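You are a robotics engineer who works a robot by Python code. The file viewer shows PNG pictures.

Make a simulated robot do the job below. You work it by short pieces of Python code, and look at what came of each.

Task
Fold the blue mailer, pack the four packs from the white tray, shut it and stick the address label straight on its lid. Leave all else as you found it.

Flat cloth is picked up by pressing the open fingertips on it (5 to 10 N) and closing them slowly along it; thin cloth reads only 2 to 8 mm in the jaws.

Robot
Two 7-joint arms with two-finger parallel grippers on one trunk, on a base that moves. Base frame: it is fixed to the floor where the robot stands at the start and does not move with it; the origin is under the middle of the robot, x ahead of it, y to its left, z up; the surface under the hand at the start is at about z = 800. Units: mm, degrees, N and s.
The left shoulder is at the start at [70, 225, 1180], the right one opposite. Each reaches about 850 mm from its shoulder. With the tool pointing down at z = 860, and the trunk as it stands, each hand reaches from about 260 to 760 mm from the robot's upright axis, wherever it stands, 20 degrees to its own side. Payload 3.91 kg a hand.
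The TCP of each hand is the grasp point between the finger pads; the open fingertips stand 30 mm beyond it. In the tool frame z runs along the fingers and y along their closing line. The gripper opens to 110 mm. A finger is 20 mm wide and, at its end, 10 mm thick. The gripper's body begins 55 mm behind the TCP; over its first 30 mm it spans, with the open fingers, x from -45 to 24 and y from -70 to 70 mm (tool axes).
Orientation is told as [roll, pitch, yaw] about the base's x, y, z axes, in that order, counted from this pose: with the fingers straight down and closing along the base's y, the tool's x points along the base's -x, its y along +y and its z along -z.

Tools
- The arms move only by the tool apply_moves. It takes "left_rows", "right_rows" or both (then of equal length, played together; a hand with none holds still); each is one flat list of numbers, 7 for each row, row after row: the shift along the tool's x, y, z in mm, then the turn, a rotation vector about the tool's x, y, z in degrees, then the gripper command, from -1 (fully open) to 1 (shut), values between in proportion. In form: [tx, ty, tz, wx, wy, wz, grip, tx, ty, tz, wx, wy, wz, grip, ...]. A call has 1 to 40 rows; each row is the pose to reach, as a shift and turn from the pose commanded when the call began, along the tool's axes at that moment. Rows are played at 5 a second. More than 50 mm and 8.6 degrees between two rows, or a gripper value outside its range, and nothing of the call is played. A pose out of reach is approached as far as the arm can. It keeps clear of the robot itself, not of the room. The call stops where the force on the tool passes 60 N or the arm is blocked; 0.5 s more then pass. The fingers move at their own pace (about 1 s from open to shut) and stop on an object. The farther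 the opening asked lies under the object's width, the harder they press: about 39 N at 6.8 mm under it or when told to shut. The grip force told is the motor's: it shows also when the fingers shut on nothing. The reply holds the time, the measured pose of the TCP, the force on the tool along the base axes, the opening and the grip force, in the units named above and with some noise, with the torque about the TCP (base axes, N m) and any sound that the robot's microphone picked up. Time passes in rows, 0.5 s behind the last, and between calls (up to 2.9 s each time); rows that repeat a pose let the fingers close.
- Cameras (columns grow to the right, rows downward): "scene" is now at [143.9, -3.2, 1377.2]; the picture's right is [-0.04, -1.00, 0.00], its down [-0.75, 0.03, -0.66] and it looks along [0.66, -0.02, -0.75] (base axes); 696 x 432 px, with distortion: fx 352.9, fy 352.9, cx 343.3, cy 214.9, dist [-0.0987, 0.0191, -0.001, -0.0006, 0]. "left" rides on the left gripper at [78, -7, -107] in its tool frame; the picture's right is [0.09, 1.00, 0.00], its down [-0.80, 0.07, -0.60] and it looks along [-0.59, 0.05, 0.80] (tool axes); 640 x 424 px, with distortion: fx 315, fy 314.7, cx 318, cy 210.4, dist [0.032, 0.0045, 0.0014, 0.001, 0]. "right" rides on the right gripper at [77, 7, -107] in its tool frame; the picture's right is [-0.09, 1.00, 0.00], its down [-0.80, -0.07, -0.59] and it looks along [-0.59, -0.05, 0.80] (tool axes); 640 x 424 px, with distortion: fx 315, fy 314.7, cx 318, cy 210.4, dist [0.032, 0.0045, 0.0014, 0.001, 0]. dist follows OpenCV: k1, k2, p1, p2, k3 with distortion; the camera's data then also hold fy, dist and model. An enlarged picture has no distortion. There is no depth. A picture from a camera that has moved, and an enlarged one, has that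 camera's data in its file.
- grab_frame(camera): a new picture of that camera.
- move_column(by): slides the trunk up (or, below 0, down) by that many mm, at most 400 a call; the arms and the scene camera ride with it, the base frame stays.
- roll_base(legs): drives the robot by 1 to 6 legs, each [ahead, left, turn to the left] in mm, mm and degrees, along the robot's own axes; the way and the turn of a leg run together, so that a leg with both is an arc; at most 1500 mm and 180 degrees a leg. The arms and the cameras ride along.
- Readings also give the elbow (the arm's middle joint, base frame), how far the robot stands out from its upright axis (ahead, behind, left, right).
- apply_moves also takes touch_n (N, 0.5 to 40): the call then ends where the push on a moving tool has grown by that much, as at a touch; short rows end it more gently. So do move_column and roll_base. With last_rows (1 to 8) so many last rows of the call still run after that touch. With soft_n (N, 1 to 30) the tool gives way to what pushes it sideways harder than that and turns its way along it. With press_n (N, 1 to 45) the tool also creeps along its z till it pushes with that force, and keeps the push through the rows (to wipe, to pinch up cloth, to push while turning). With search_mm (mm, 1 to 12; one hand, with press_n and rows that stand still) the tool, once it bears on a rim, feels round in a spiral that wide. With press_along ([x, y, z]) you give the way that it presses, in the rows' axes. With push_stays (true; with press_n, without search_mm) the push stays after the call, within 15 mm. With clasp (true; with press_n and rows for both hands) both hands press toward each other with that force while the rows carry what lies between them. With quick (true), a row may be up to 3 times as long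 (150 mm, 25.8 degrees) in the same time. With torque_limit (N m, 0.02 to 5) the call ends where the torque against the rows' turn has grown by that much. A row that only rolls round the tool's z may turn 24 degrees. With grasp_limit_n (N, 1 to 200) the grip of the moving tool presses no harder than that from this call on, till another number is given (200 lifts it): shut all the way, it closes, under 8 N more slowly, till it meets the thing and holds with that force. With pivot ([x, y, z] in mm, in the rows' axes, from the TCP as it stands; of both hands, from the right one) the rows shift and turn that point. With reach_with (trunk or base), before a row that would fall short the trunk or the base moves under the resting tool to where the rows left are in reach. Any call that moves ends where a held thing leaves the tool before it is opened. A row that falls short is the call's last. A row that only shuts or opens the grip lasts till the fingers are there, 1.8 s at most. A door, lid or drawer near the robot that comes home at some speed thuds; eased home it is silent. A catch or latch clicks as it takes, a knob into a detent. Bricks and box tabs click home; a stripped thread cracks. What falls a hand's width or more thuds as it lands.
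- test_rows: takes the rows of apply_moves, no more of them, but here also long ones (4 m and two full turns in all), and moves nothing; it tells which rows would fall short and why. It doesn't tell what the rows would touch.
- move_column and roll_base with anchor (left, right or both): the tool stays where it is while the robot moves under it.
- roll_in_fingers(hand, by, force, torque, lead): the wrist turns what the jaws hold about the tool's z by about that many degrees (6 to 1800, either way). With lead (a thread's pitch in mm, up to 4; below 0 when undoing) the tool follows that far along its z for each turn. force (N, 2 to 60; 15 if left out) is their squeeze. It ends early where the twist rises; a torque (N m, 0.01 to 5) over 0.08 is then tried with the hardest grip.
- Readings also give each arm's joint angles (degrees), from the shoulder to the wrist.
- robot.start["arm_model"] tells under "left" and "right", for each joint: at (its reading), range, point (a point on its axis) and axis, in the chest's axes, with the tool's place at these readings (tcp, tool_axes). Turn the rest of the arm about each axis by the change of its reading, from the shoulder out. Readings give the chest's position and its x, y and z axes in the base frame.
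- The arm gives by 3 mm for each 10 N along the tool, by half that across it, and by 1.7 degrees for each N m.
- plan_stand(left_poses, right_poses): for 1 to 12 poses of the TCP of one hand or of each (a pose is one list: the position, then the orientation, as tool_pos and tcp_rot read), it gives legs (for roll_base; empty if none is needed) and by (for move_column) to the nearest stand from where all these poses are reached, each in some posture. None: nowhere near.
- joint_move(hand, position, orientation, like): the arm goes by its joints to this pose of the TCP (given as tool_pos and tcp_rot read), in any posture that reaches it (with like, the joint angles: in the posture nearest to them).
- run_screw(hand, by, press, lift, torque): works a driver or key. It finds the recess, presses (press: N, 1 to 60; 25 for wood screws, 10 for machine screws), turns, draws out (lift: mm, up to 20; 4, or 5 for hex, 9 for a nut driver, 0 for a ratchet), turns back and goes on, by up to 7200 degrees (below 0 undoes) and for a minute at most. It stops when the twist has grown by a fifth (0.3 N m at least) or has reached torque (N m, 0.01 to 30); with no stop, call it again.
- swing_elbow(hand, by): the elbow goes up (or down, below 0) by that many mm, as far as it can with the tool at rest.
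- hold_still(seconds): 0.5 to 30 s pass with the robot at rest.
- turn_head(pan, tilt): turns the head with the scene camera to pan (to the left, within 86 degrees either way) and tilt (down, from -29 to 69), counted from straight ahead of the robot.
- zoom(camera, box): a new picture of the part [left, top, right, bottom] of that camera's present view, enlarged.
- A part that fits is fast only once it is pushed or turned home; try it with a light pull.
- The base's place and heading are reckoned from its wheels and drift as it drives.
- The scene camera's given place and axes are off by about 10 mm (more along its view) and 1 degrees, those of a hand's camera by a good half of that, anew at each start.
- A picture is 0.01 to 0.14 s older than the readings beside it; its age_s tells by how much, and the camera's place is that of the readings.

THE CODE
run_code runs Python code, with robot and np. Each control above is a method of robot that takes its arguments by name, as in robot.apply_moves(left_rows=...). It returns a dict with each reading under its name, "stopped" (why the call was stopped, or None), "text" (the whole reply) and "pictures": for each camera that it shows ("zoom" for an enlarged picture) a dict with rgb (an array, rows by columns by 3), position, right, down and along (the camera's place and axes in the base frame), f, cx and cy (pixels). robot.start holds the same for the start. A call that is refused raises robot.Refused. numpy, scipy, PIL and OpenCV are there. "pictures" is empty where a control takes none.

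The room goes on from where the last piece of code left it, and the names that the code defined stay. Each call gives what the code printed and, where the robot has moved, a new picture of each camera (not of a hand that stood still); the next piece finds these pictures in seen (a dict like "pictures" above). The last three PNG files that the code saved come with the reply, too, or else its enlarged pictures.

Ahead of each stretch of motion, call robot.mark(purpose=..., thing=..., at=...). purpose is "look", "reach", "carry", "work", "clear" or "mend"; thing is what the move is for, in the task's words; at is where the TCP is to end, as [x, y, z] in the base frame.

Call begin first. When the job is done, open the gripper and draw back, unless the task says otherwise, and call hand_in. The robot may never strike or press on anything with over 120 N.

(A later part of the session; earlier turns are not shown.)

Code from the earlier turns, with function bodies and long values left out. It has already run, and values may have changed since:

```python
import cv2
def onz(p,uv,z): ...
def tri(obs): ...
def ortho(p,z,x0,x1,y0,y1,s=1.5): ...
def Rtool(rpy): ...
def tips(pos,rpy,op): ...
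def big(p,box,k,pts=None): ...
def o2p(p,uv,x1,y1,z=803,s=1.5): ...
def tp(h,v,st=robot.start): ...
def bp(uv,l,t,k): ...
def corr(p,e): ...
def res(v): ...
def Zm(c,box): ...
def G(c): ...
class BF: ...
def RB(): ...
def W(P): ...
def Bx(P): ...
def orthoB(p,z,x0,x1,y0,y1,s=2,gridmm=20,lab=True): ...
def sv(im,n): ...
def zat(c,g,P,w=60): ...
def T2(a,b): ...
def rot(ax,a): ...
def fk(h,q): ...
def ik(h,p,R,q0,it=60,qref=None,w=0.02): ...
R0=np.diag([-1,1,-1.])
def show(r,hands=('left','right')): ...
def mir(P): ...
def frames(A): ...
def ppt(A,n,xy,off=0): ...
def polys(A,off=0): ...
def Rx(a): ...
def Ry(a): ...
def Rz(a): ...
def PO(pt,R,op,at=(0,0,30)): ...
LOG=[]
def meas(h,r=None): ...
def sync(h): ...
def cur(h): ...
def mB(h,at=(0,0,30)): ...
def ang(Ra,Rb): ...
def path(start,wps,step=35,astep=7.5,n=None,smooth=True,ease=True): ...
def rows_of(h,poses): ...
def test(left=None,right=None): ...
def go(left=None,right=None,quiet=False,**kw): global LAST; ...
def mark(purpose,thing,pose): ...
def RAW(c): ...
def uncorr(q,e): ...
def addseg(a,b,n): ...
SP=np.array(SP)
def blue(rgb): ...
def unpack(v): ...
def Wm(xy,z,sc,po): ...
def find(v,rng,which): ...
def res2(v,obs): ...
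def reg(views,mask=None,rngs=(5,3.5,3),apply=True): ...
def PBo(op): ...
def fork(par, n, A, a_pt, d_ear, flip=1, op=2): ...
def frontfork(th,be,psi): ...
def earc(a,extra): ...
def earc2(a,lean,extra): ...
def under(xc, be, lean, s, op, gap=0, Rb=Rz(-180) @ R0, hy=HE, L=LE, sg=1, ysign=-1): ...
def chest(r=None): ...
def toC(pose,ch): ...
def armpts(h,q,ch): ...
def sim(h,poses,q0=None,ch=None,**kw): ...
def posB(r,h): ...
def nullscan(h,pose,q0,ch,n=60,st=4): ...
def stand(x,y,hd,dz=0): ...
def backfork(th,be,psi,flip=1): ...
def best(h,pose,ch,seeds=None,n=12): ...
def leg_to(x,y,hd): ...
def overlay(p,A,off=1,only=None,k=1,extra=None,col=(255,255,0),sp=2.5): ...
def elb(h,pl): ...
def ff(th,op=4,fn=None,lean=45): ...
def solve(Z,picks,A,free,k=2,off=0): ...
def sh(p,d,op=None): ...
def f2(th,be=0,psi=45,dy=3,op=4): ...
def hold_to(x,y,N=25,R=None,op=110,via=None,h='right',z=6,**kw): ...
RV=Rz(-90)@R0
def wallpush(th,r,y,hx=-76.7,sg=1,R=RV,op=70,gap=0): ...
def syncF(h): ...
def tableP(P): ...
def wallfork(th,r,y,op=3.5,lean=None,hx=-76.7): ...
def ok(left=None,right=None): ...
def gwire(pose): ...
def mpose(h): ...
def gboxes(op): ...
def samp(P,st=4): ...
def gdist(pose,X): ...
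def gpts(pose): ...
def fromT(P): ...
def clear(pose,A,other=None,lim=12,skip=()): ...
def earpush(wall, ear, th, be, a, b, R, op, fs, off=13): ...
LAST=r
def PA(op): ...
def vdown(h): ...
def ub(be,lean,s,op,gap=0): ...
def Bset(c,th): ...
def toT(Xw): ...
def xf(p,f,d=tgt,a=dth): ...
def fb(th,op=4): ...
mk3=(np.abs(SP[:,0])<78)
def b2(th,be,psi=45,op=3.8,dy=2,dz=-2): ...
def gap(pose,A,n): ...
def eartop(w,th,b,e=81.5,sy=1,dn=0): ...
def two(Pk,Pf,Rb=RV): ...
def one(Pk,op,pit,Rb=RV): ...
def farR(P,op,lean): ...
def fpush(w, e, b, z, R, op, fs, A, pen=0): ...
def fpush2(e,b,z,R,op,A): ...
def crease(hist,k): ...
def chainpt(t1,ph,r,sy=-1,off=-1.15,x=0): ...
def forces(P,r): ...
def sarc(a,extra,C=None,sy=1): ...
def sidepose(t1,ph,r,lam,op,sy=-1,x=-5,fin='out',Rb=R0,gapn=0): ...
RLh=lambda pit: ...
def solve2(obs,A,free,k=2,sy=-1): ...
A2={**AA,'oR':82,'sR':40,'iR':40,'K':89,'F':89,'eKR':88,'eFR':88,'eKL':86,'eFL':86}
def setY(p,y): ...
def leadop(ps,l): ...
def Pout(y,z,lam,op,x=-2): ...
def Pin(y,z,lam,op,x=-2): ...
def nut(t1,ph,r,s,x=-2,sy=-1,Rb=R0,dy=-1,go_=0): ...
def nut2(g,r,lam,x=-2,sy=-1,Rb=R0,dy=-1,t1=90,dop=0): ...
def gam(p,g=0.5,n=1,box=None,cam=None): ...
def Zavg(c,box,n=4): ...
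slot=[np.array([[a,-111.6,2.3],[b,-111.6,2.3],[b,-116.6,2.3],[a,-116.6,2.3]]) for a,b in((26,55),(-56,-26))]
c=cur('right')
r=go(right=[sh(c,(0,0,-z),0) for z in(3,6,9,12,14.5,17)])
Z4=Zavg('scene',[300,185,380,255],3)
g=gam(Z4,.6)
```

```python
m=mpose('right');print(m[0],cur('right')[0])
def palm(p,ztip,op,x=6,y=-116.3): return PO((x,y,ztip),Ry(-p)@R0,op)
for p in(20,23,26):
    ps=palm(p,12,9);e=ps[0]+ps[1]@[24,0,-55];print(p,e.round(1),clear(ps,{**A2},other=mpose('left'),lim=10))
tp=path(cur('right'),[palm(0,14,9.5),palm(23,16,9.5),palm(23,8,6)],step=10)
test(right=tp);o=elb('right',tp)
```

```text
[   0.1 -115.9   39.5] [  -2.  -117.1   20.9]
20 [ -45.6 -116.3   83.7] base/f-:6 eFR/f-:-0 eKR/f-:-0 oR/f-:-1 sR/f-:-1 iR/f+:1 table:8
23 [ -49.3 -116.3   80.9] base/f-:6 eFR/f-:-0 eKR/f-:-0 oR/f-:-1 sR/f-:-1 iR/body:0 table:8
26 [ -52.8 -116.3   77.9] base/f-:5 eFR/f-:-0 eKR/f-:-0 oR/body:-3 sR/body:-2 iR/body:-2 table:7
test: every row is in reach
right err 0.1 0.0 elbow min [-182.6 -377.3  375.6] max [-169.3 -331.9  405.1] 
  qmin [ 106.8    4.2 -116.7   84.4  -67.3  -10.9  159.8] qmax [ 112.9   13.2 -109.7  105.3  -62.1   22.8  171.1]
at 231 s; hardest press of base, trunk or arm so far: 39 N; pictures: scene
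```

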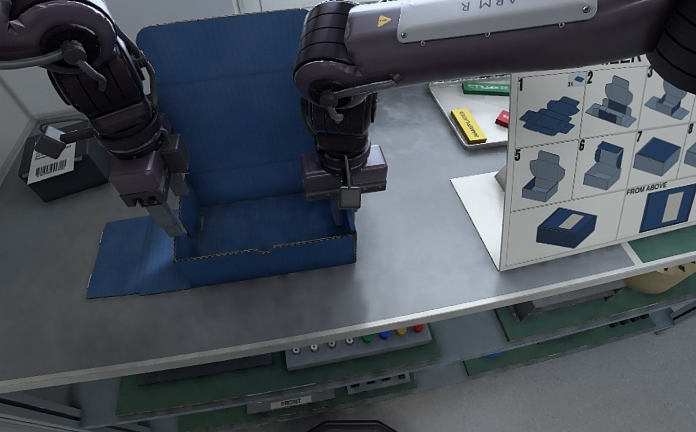

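```python
pl_=[palm(0,-2,0,x=-1),palm(0,5,0,x=0),palm(0,9.5,8.5,x=0),palm(0,10,8.5,x=0),palm(3,11,8.5,x=1),palm(8,13,8.5,x=2.5),palm(13,15,8.5,x=4),palm(18,16.5,8.5,x=5),palm(22,17.5,8.5),palm(23,17.5,5.4),palm(23,16,5.4)]
r=go(right=pl_);show(r,['left'])
Z4=Zavg('scene',[300,195,380,265],3);g=gam(Z4,.6)
sv(overlay(g,A2,k=2,only=['iR'],extra=slot),'a.png')
if not r['stopped']:
    r=go(right=[palm(23,z,5.4) for z in(14,12,10,8,6,4,2)]);show(r,['left'])
    Z4=Zavg('scene',[300,195,380,265],3);g=gam(Z4,.6)
    sv(overlay(g,A2,k=2,only=['iR'],extra=slot),'b.png')
```

```text
t 233.9 stopped: None
r tcp [  -6.  -116.2   43.1] tip [   5.1 -116.5   15.2] rpyB [ -0.6 -21.7   0.1] F [ 0.9 -0.9 -2. ] T [-0.42, 0.68, -0.09] op 8.5 gf 22.8
   q [109.2, 12.1, -110.4, 105.8, -67.3, -8.0, 172.8] elbow [-173.4 -370.7  384.5]
  > right joints allow a turn about the tool's z of: [0.0, -250.0]
  > hardest press of base, trunk or arm so far: 39 N
  > stops so far: 3
t 233.9 stopped: None
l tcp [  6.5 120.4 104.8] tip [  6.5 120.4  74.8] rpyB [  0.    0.1 -89.9] F [-2.1 -0.3 11.2] T [0.03, -0.2, -0.03] op 63.6 gf 0.1
   q [133.9, 48.8, -130.7, 114.2, -73.9, 22.5, 68.9] elbow [-171.6  349.1  431.1]
  > right joints allow a turn about the tool's z of: [0.0, -250.0]
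  > hardest press of base, trunk or arm so far: 39 N
  > stops so far: 3
t 235.3 stopped: None
r tcp [  -6.5 -116.8   40.5] tip [   4.7 -116.9   12.7] rpyB [ -0.  -21.9  -0. ] F [-1.6 -3.  22.5] T [-0.19, 0.83, -0.1] op 8.6 gf 22.1
   q [108.5, 12.6, -110.5, 105.9, -66.6, -8.9, 172.3] elbow [-172.6 -373.9  382. ]
  > right joints allow a turn about the tool's z of: [0.0, -240.0]
  > hardest press of base, trunk or arm so far: 39 N
  > stops so far: 3
t 235.3 stopped: None
l tcp [  6.3 120.1 104.9] tip [  6.3 120.1  74.9] rpyB [ -0.   -0.1 -89.7] F [ 2.9 -1.1  8.2] T [-0.01, -0.13, -0.03] op 63.7 gf 0.0
   q [133.7, 48.6, -130.8, 113.8, -73.7, 22.4, 68.7] elbow [-168.9  349.9  428.7]
  > right joints allow a turn about the tool's z of: [0.0, -240.0]
  > hardest press of base, trunk or arm so far: 39 N
  > stops so far: 3
at 235 s; hardest press of base, trunk or arm so far: 39 N; pictures: scene, right, a.png, b.png
```

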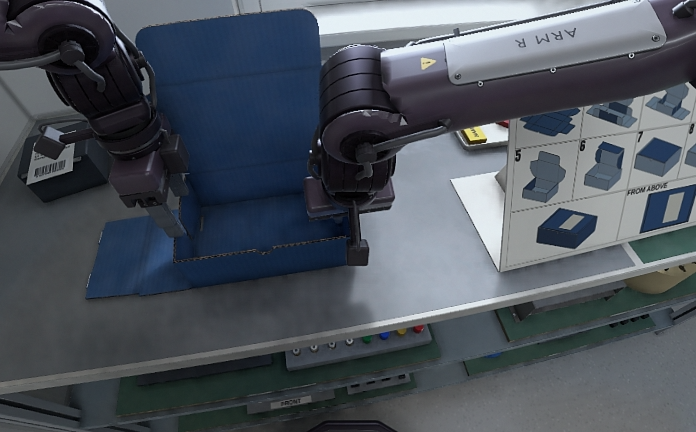

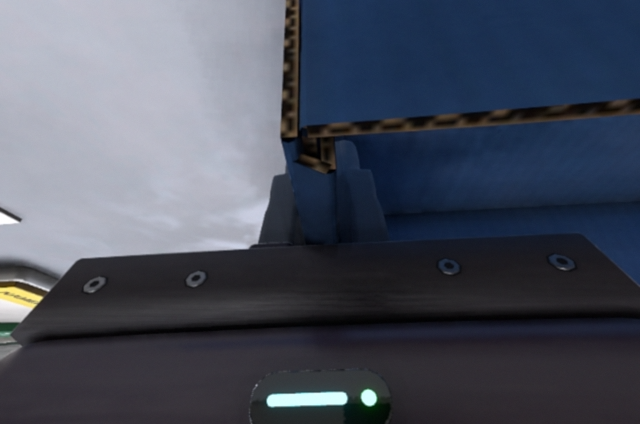

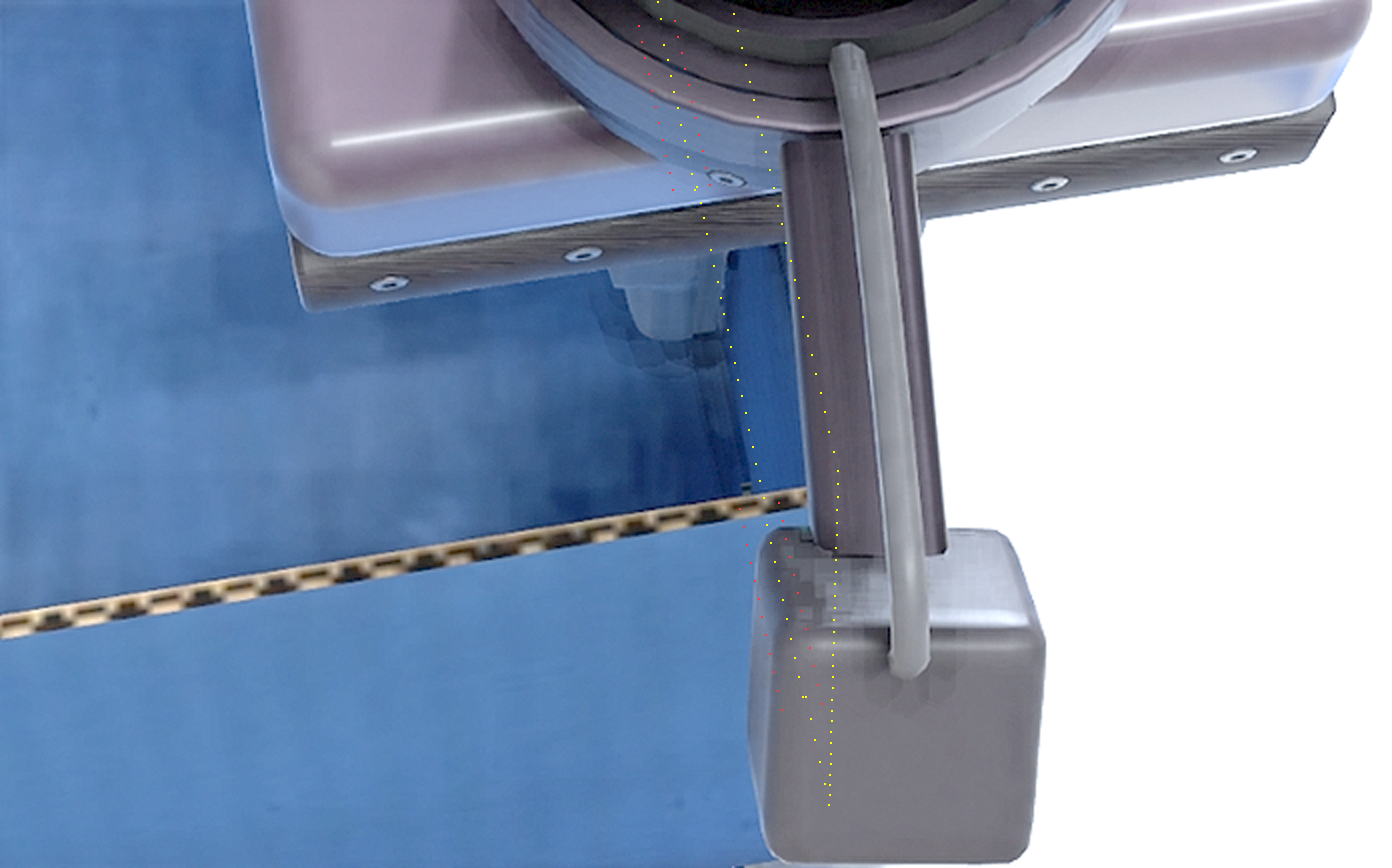

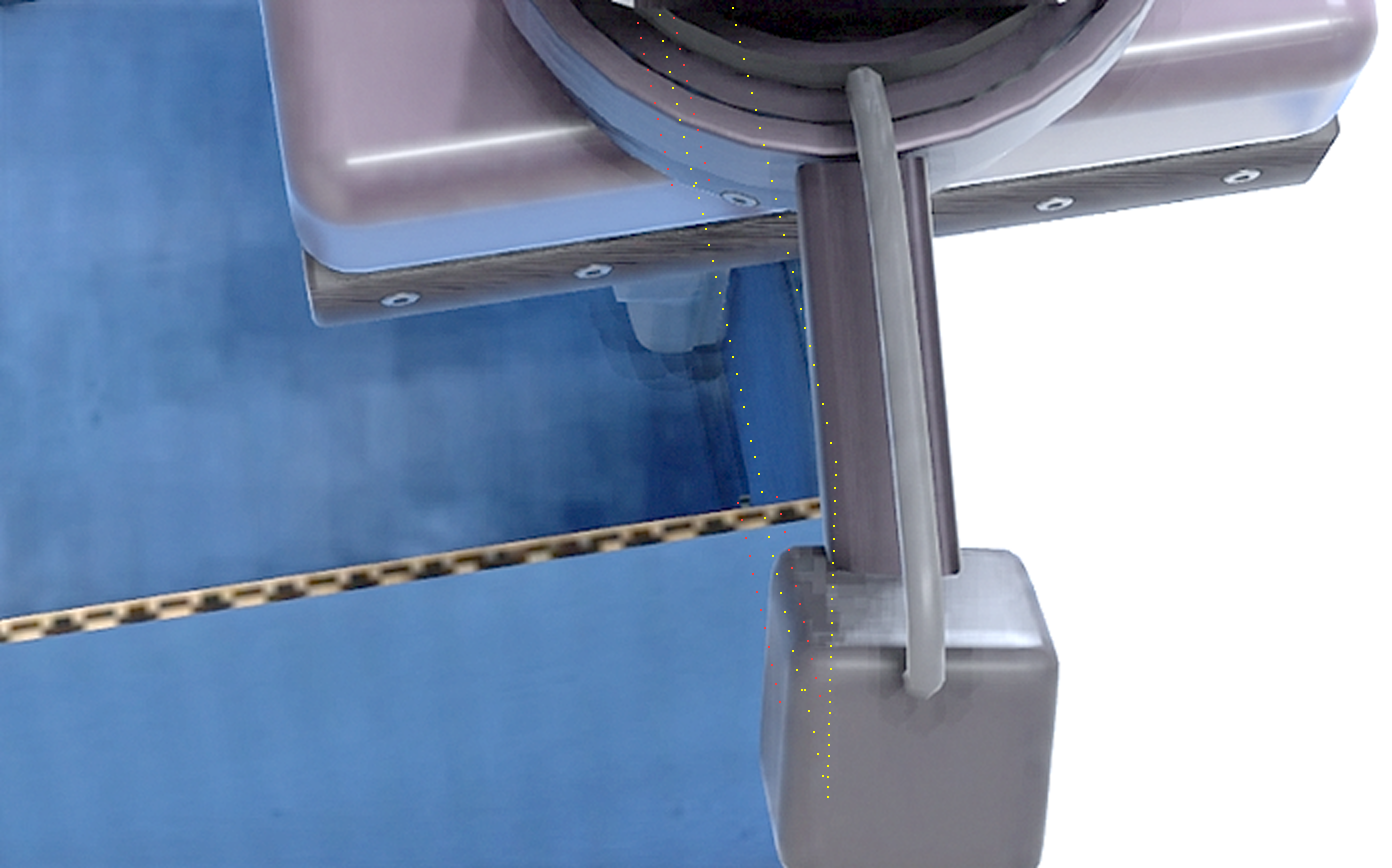

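```python
Z6=Zavg('right',[262,110,372,200],4);g=gam(Z6,.7);sv(cv2.resize(g['rgb'],None,fx=2,fy=2,interpolation=cv2.INTER_CUBIC),'a.png')
sv(overlay(g,A2,k=2,only=['iR','oR','sR','F','eFR'],sp=.7),'b.png')
Z7=Zavg('right',[220,0,420,150],4);g=gam(Z7,.7);sv(overlay(g,A2,k=2,only=['iR','oR','sR','F'],sp=1.5),'c.png')
```

```text
at 235 s; hardest press of base, trunk or arm so far: 39 N; pictures: a.png, b.png, c.png
```

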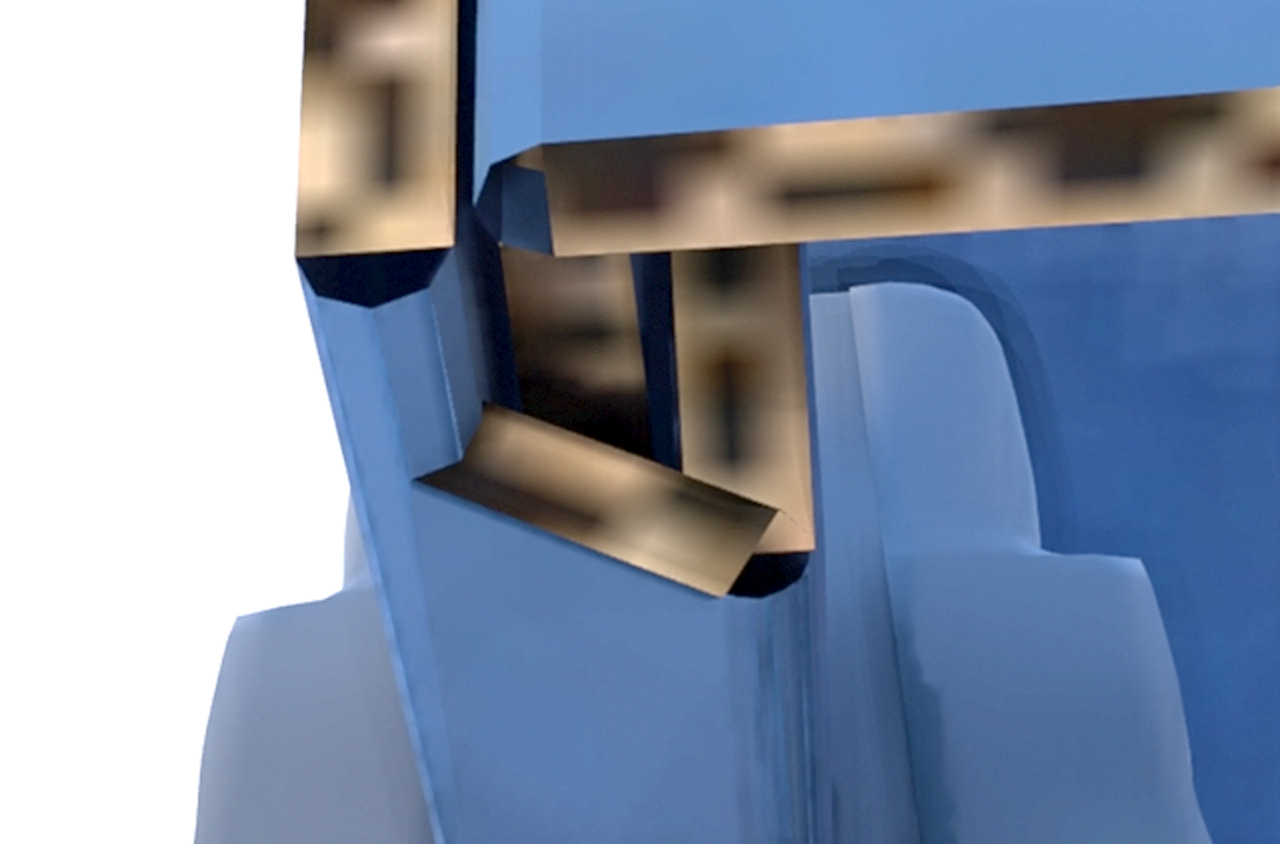

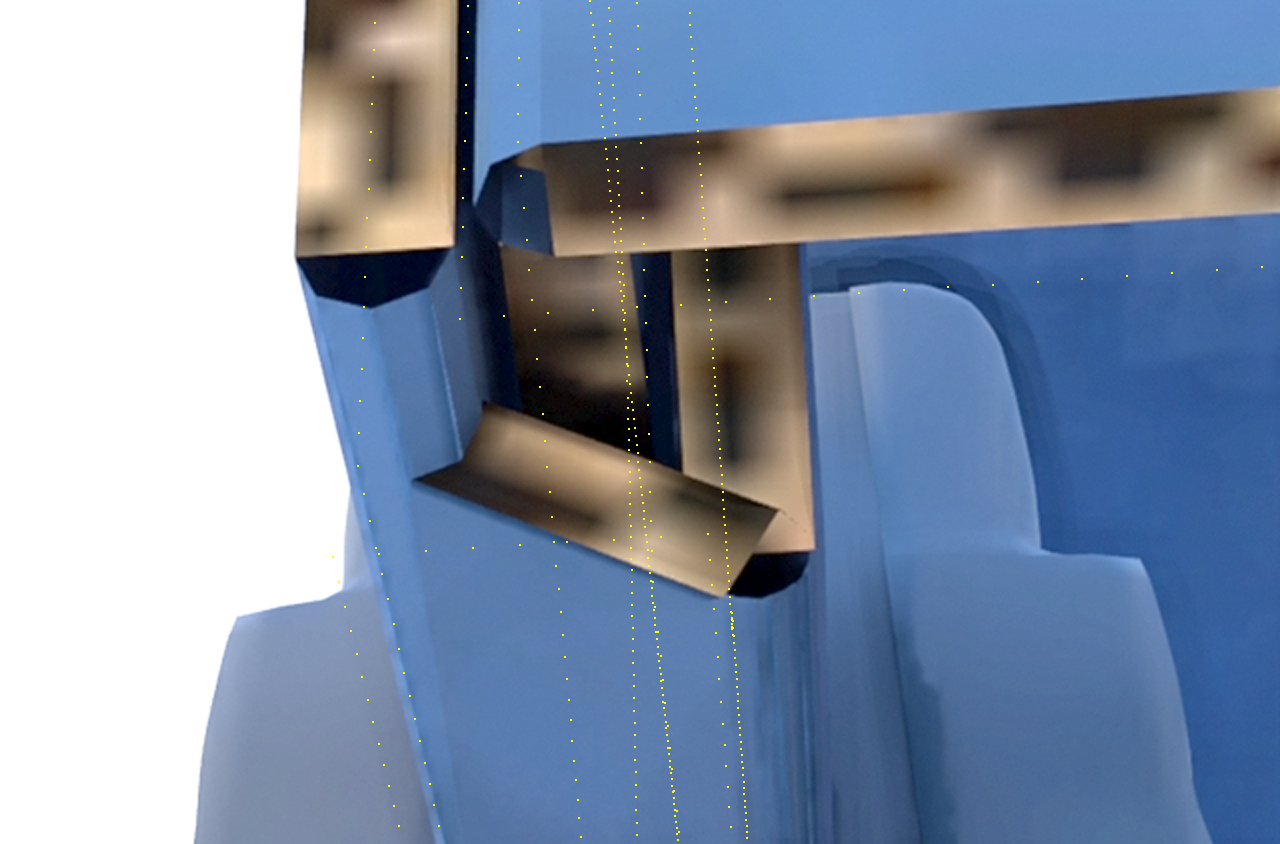

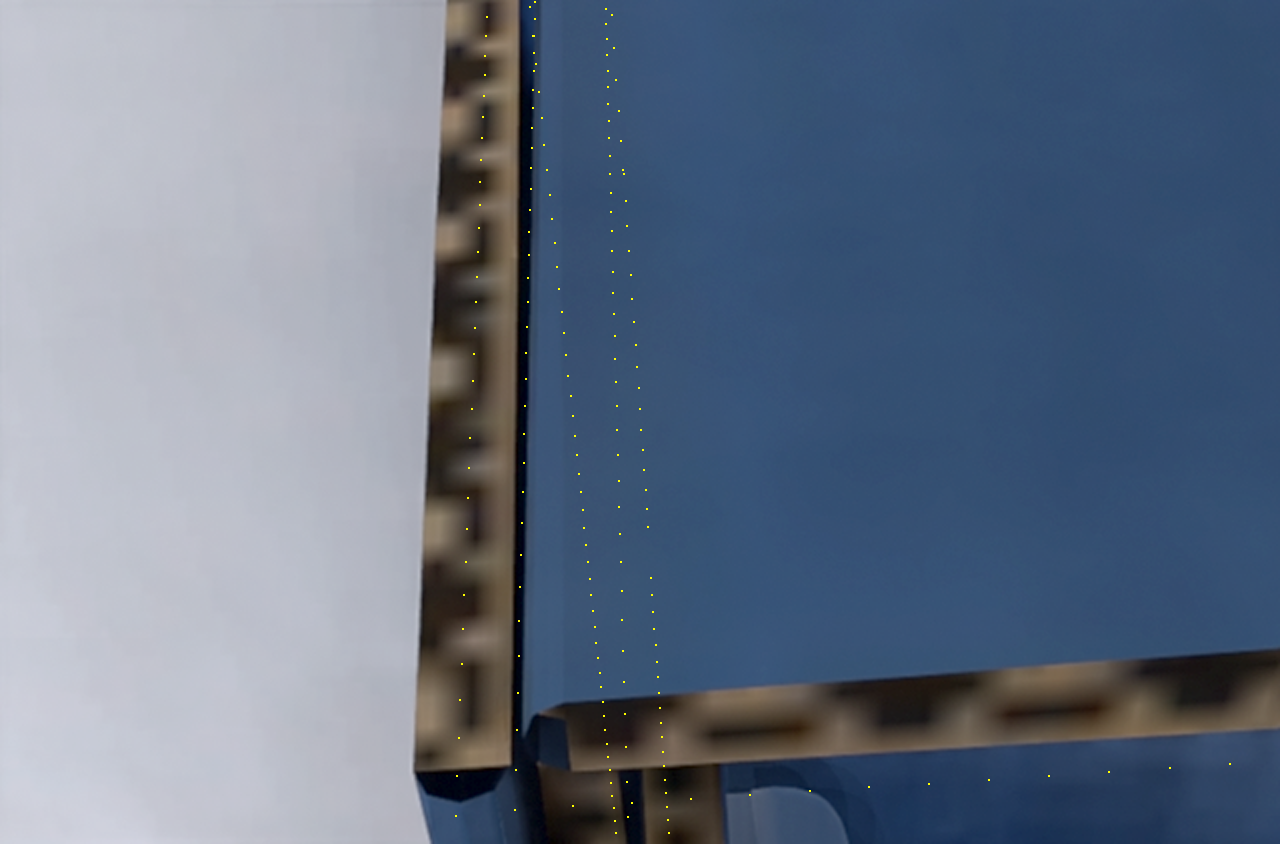

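```python
r=go(right=[palm(23,z,5.4) for z in(0,-2,-4,-6,-8,-9.5)]);show(r,['left'])
Z6=Zavg('right',[262,110,372,200],3);g=gam(Z6,.7);sv(cv2.resize(g['rgb'],None,fx=2,fy=2,interpolation=cv2.INTER_CUBIC),'a.png')
print(r['text'][-300:])
```

```text
t 236.7 stopped: None
r tcp [  -6.4 -117.4   37.6] tip [   5.1 -117.4    9.9] rpyB [  0.  -22.5  -0.2] F [-2.7 -4.7 42.5] T [-0.26, 0.89, -0.03] op 9.4 gf 24.6
   q [107.8, 12.6, -110.7, 105.6, -66.3, -9.9, 172.2] elbow [-171.8 -378.1  380.1]
  > right joints allow a turn about the tool's z of: [0.0, -230.0]
  > heard: click, click
  > hardest press of base, trunk or arm so far: 39 N
  > stops so far: 3
t 236.7 stopped: None
l tcp [  4.6 120.8 104.7] tip [  4.5 120.8  74.7] rpyB [ -0.1  -0.  -89.6] F [3.1 0.4 9. ] T [0.04, 0.01, 0.01] op 63.3 gf 0.1
   q [133.4, 48.3, -130.9, 113.2, -73.7, 22.7, 68.5] elbow [-166.   344.4  428.6]
  > right joints allow a turn about the tool's z of: [0.0, -230.0]
  > heard: click, click
  > hardest press of base, trunk or arm so far: 39 N
  > stops so far: 3
 [80.3, -47.1, -26.5]
stands out: [502.0, 265.0, 518.0, 336.0]
chest position: [79.3, -48.6, 1095.5]
chest axes: [[0.8945, -0.4471, 0.0004], [0.4471, 0.8945, 0.0002], [-0.0005, 0.0, 1.0]]
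head pan, tilt: [0.0, 52.1]
heard: click, click
hardest press of base, trunk or arm so far: 39 N
stops so far: 3
at 237 s; hardest press of base, trunk or arm so far: 39 N; pictures: scene, right, a.png
```

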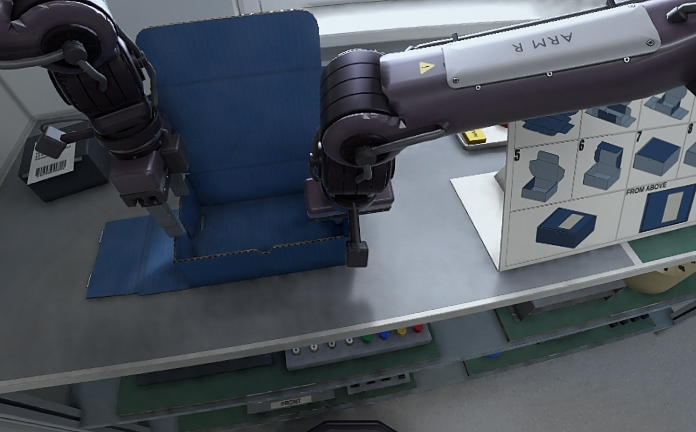

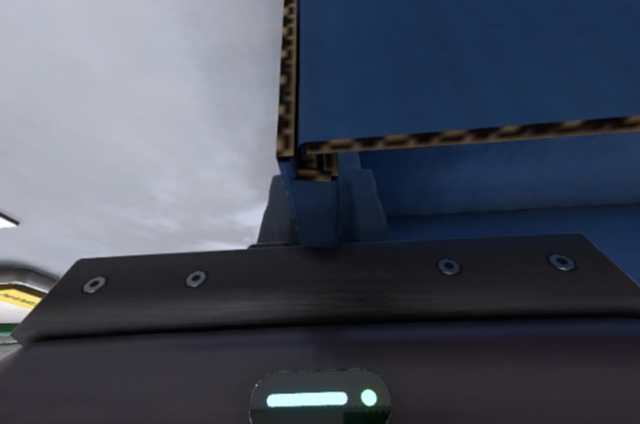

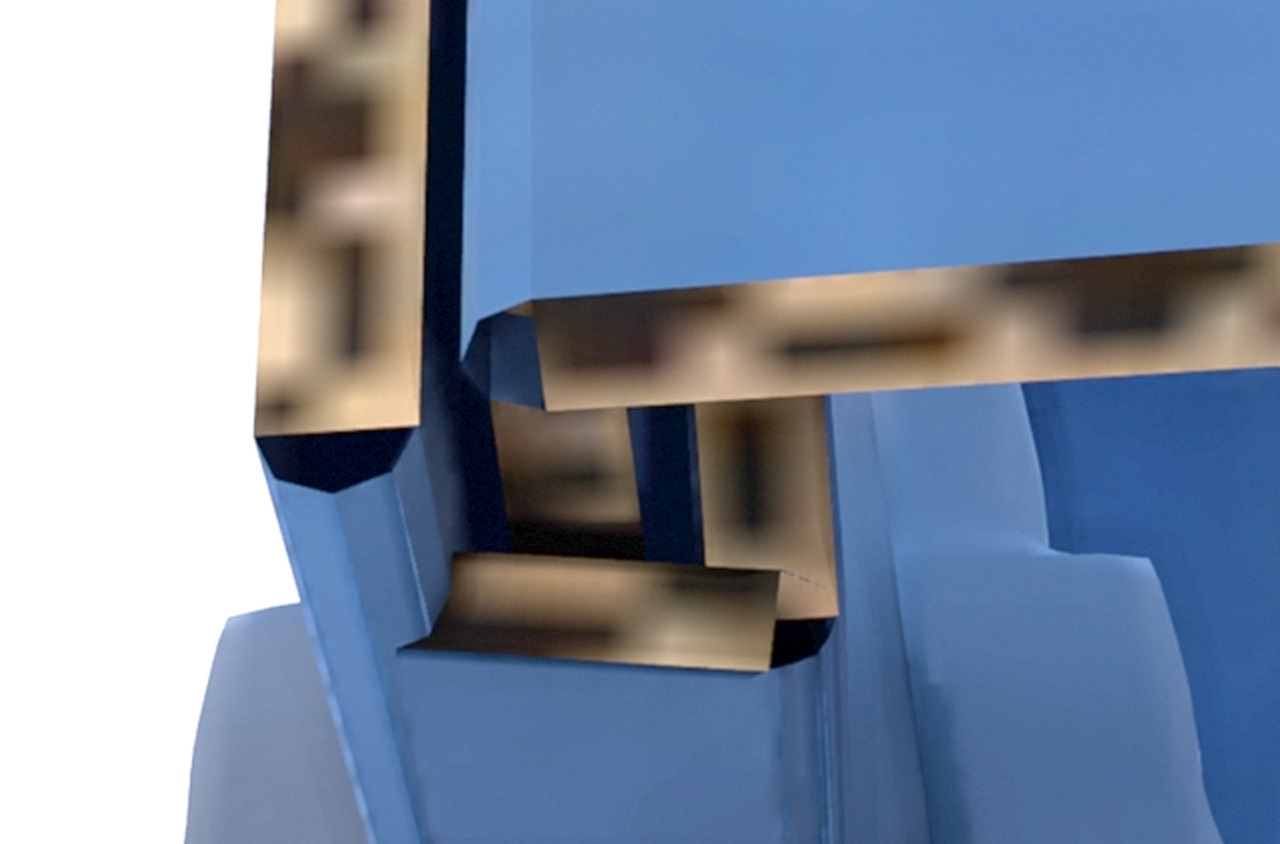

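```python
RLL=Rx(-2)@R0
syncF('left');l0=cur('left');print(l0[0],mpose('left')[0])
hv=PO((-2,288,28),RLL,100,PA(100))
wp=[PO((4,122,84),RV,76),PO((2,136,100),Rz(-78)@R0,84),PO((-2,200,92),Rz(-28)@RLL,96),sh(hv,(0,-1,26)),hv]
pL=path(l0,wp,step=27)
AA={'K':81,'F':82,'eKL':81,'eFL':82,'eKR':90,'eFR':90,'oR':90,'sR':85,'iR':95,'lid':-4}
for p in pL: print(p[0].round(0),round(p[2]),clear(p,AA,lim=8))
elb('left',pL);ok(pL)
pR=[palm(23,z,5.4) for z in(-6,-2,1)]
mark("reach","left side wall of the blue mailer",hv)
r=go(pL,pR)
Z=G('left');Z3=Zm('scene',[70,170,290,310]);m=mk3&(SP[:,1]>125)
reg([Z3],m,apply=False);reg([Z],m,apply=False)
```

```text
[  4.1 120.7 102. ] [  4.6 120.8 104.7]
[  4. 123. 117.] 77 eFL/f-:7 eKL/f+:6
[  3. 129. 126.] 81 
[  2. 137. 130.] 84 
[  1. 146. 130.] 86 
[  1. 155. 129.] 88 
[ -0. 165. 128.] 90 
[ -1. 176. 127.] 91 
[ -1. 186. 125.] 93 
[ -1. 197. 123.] 95 
[ -2. 208. 120.] 97 
[ -2. 220. 113.] 98 
[ -2. 230. 103.] 99 
[ -2. 237.  92.] 100 
[ -2. 239.  79.] 100 
[ -2. 239.  60.] 100 
left err 0.2 0.0 elbow min [-231.2  346.7  367.9] max [-174.9  420.3  435.6] 
  qmin [ 134.5   48.2 -138.3  111.1  -83.7   12.9   68.9] qmax [ 139.7   69.5 -130.1  112.7  -74.9   24.9  136.9]
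t 240.3 stopped: None
l tcp [ -1.7 242.2  57.3] tip [ -1.8 241.2  27.3] rpyB [-2.   0.3 -0.4] F [ 0.  -0.8  0.6] T [0.01, 0.03, -0.01] op 99.9 gf 0.0
   q [136.2, 70.5, -139.4, 112.0, -79.0, 12.5, 136.2] elbow [-228.2  422.1  365.6]
r tcp [  -6.3 -117.    37.5] tip [   5.2 -117.1    9.8] rpyB [ -0.1 -22.5   0. ] F [-2.3 -5.8 20. ] T [-0.17, 0.41, 0.02] op 8.7 gf 24.2
   q [107.9, 12.7, -110.5, 106.1, -66.6, -10.0, 172.3] elbow [-174.3 -378.3  381.5]
  > left joints allow a turn about the tool's z of: [310.0, -30.0]
  > right joints allow a turn about the tool's z of: [0.0, -240.0]
  > hardest press of base, trunk or arm so far: 39 N
  > stops so far: 3
reg 17 [546.28, -137.42, -16.45] was [ 546.6 -138.7] -16.35 rms 0.14
reg 17 [546.8, -136.85, -16.28] was [ 546.6 -138.7] -16.35 rms 0.18
at 240 s; hardest press of base, trunk or arm so far: 39 N; pictures: scene, left, 439_zoom.png
```

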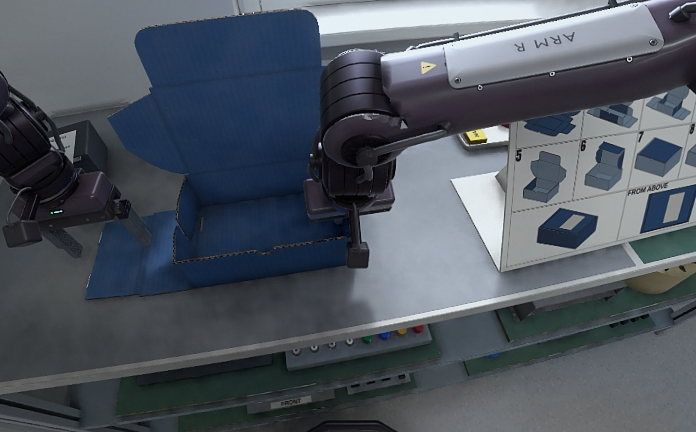

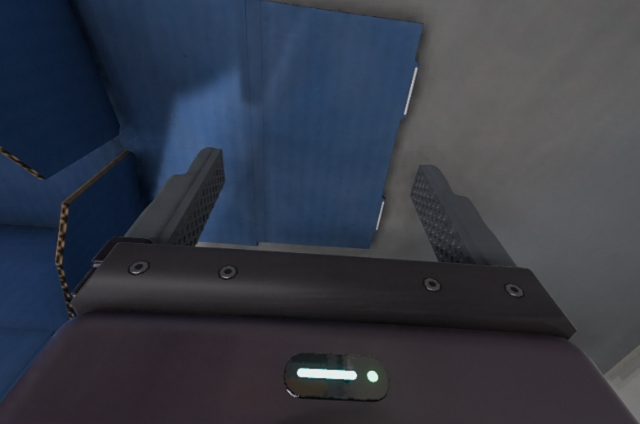

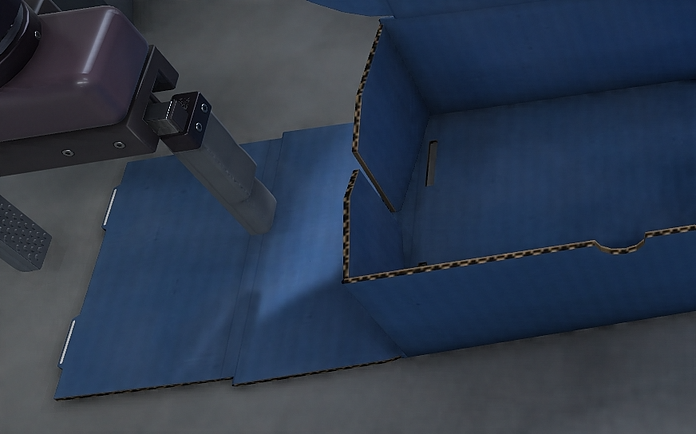

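```python
reg([Z3,Z],m,apply=True)
AA.update({'K':84,'F':85})
o=solve2([(Z3,[('eKL',(135.9,189.5),(710,302)),('eKL',(150.8,117.4),(762,48)),('eFL',(-136.4,189.5),(712,344)),('eFL',(-151.3,117.4),(690,560))]),(Z,[('eKL',(135.9,189.5),(126,412)),('eFL',(-136.4,189.5),(88,355))])],AA,['K','F','eKL','eFL'],sy=1)
AA.update(o);sync('left')
d1=PO((-2,285.5,6),RLL,100,PA(100))
mark("reach","left side wall of the blue mailer",d1)
r=go(path(cur('left'),[d1],n=3),quiet=True)
r=go([sh(d1,(0,0,-z)) for z in(2,3.5,5,6.2,7.4,8.6,9.8)],touch_n=2.0);show(r,['right'])
print(mB('left',PA(100)))
Zz=Zm('left',[350,120,470,210]);sv(overlay(Zz,AA,k=2,only=['oL','iL']),'b.png')
```

```text
reg 34 [546.69, -137.16, -16.33] was [ 546.6 -138.7] -16.35 rms 0.31
{'K': 88.9, 'F': 89.4, 'eKL': 81.2, 'eFL': 83.5} res [-6. -1. -3. -2. -0. -5. -4.  2. -4. -4.  1.  4.]
t 243.1 stopped: stopped in row 7 (left hand): the force on the tool changed by as much as was asked; the commanded pose now lies on the row's line, as far along as the tool got
l tcp [ -0.7 236.7  29.9] tip [ -0.6 235.8  -0.1] rpyB [-1.8 -0.2  0.2] F [ 1.2 -0.2  0.7] T [0.03, -0.01, -0.03] op 99.9 gf 0.0
   q [130.4, 71.2, -137.2, 112.4, -76.1, 9.0, 137.6] elbow [-222.2  421.3  353.6]
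  > left joints allow a turn about the tool's z of: [310.0, -30.0]
  > hardest press of base, trunk or arm so far: 39 N
  > stops so far: 3
  > stopped in row 7 (left hand): the force on the tool changed by as much as was asked; the commanded pose now lies on the row's line, as far along as the tool got
t 243.1 stopped: stopped in row 7 (left hand): the force on the tool changed by as much as was asked; the commanded pose now lies on the row's line, as far along as the tool got
r tcp [  -4.5 -117.    35.8] tip [   6.8 -117.1    8. ] rpyB [ -0.1 -22.   -0.1] F [ 1.3 -0.6  2.6] T [0.03, 0.22, -0.01] op 8.7 gf 23.8
   q [108.1, 12.8, -110.4, 106.1, -66.6, -9.7, 172.2] elbow [-174.4 -380.1  380.6]
  > left joints allow a turn about the tool's z of: [310.0, -30.0]
  > hardest press of base, trunk or arm so far: 39 N
  > stops so far: 3
  > stopped in row 7 (left hand): the force on the tool changed by as much as was asked; the commanded pose now lies on the row's line, as far along as the tool got
[ -0.8 285.8  -1.7]
at 243 s; hardest press of base, trunk or arm so far: 39 N; pictures: scene, left, b.png
```

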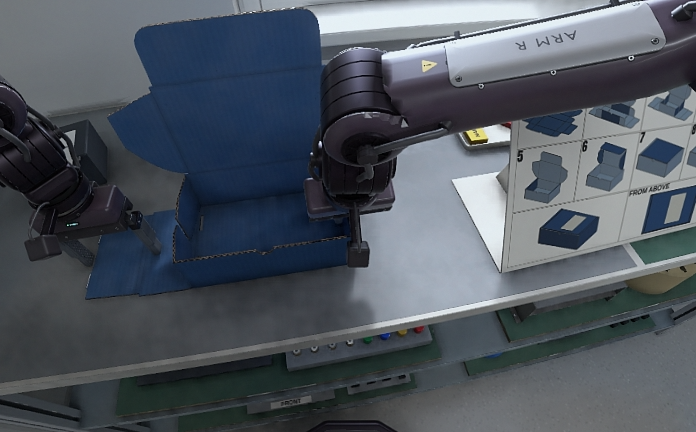

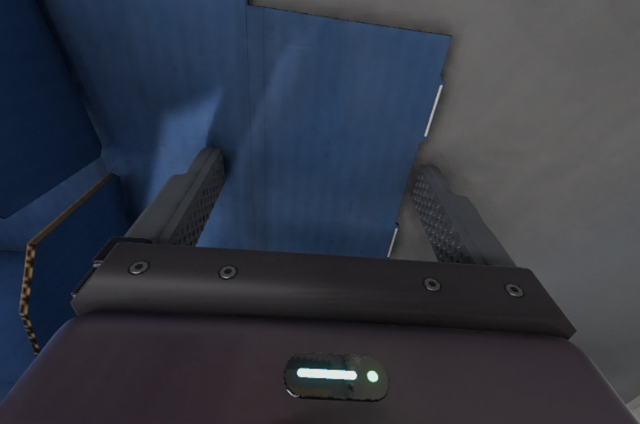

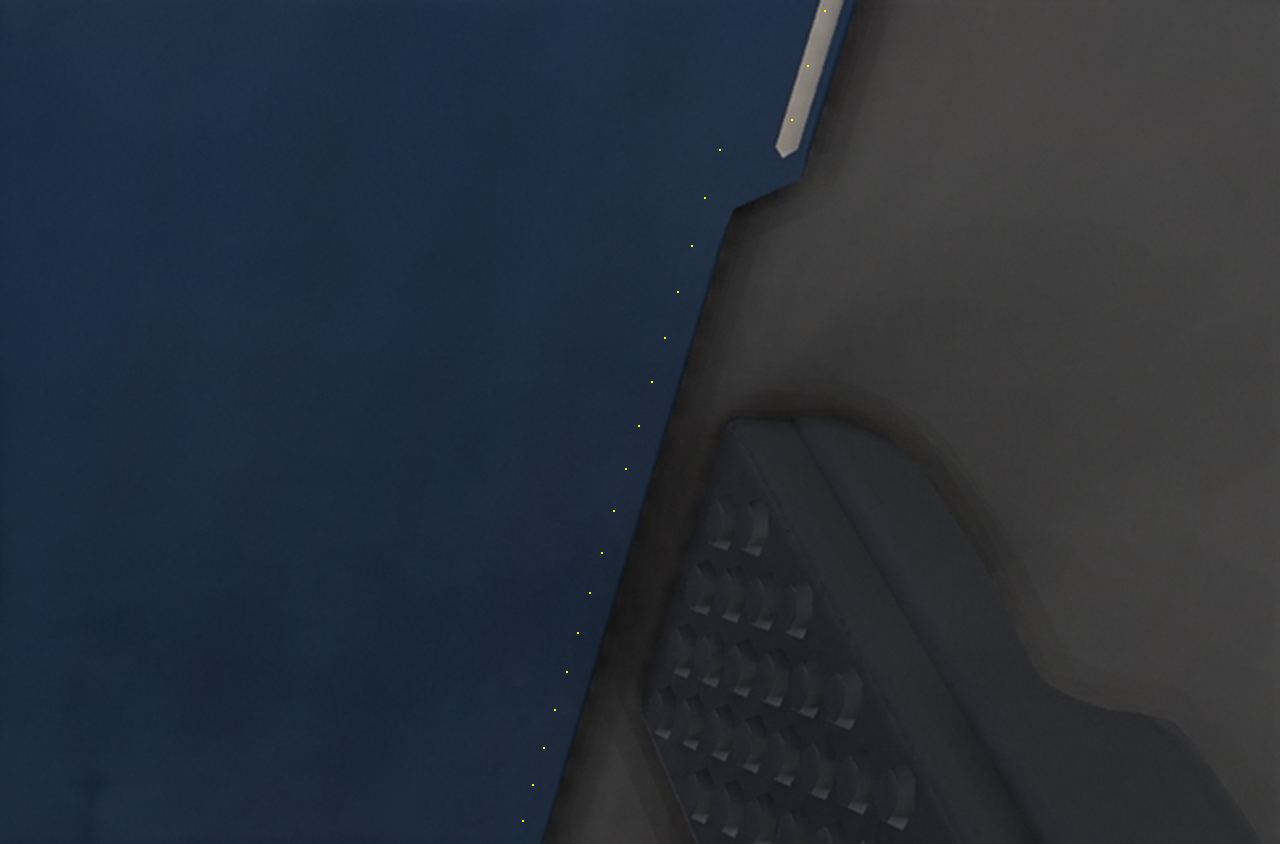

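```python
sync('left');c=sh(cur('left'),(0,0,-.6))
mark("work","left side wall of the blue mailer",PO((-2,232,62),RLL,68,PA(68)))
r=go([sh(c,(0,0,0),44),sh(c,(0,0,0),44)],grasp_limit_n=3.0)
print(mB('left',PA(LAST['left_opening'])))
C_S=cur('left')
Zz=Zm('left',[350,120,470,210]);sv(overlay(gam(Zz),AA,k=2,only=['oL','iL']),'b.png')
```

```text
t 248.5 stopped: None
l tcp [ -2.  237.9  31. ] tip [ -2.  237.1   1. ] rpyB [-1.6  0.1  0.1] F [0.1 4.  2.7] T [-0.02, -0.03, -0.02] op 87.9 gf 3.0
   q [130.2, 71.1, -137.1, 112.3, -76.4, 8.9, 137.4] elbow [-222.2  421.3  353.6]
  > left joints allow a turn about the tool's z of: [310.0, -30.0]
  > hardest press of base, trunk or arm so far: 39 N
  > stops so far: 3
[ -2.1 281.   -0.2]
at 249 s; hardest press of base, trunk or arm so far: 39 N; pictures: scene, left, b.png
```

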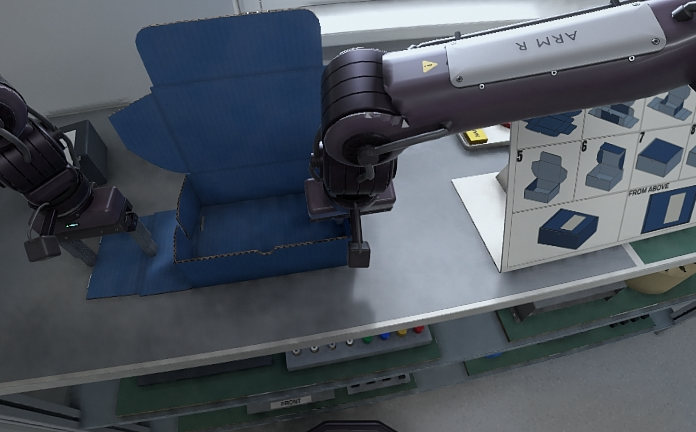

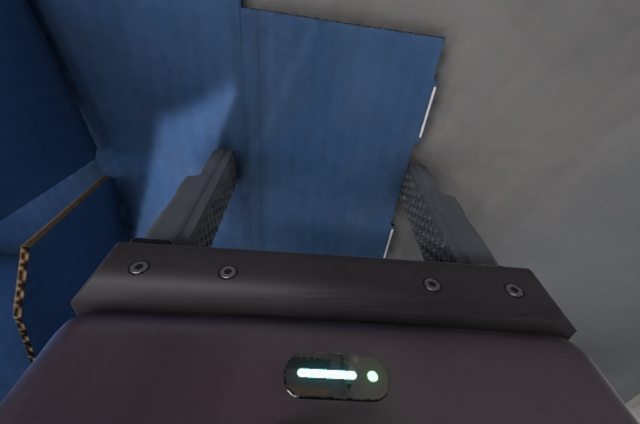

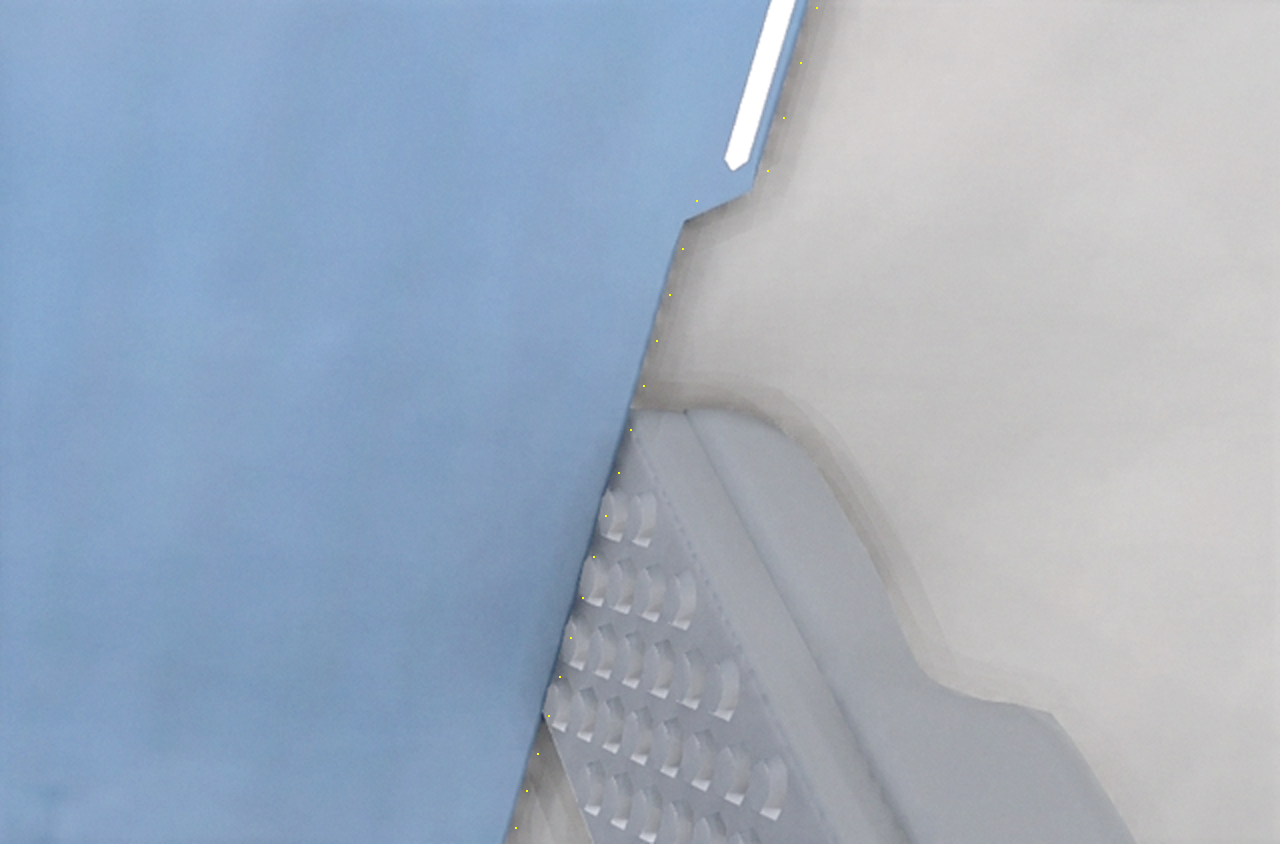

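```python
r=go([sarc(a,e,sy=-1) for a,e in((1.5,.5),(4,.8),(8,1.1),(13,1.4),(19,1.7),(24,2),(29,2.3),(34,2.6),(39,3),(43,3.3),(47,3.6),(51,4),(54,4.4))])
print(mB('left',PA(LAST['left_opening'])));show(r,['right'])
Z3=Zm('scene',[70,160,240,300]);sv(overlay(Z3,{**AA,'sL':25,'iL':35},k=2,only=['oL','iL','eFL','eKL']),'a.png')
```

```text
t 254.3 stopped: None
l tcp [ -2.8 200.7  94.7] tip [ -2.7 199.8  64.7] rpyB [-1.7 -0.2  0.3] F [ 0.7 -0.5  0. ] T [0.03, -0.0, -0.04] op 53.7 gf 0.0
   q [136.2, 65.7, -132.1, 115.2, -82.1, 16.9, 144.7] elbow [-214.3  407.7  384.9]
  > left joints allow a turn about the tool's z of: [310.0, -20.0]
  > hardest press of base, trunk or arm so far: 39 N
  > stops so far: 3
[ -2.9 226.6  63.9]
t 254.3 stopped: None
r tcp [  -5.8 -118.    37.7] tip [   5.4 -118.1    9.9] rpyB [ -0.1 -22.    0. ] F [-0.7  0.1  3.4] T [0.05, 0.29, 0.08] op 8.7 gf 23.8
   q [108.3, 13.0, -110.2, 106.3, -66.8, -9.2, 172.2] elbow [-175.5 -378.   379.1]
  > left joints allow a turn about the tool's z of: [310.0, -20.0]
  > hardest press of base, trunk or arm so far: 39 N
  > stops so far: 3
at 254 s; hardest press of base, trunk or arm so far: 39 N; pictures: scene, left, a.png
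```

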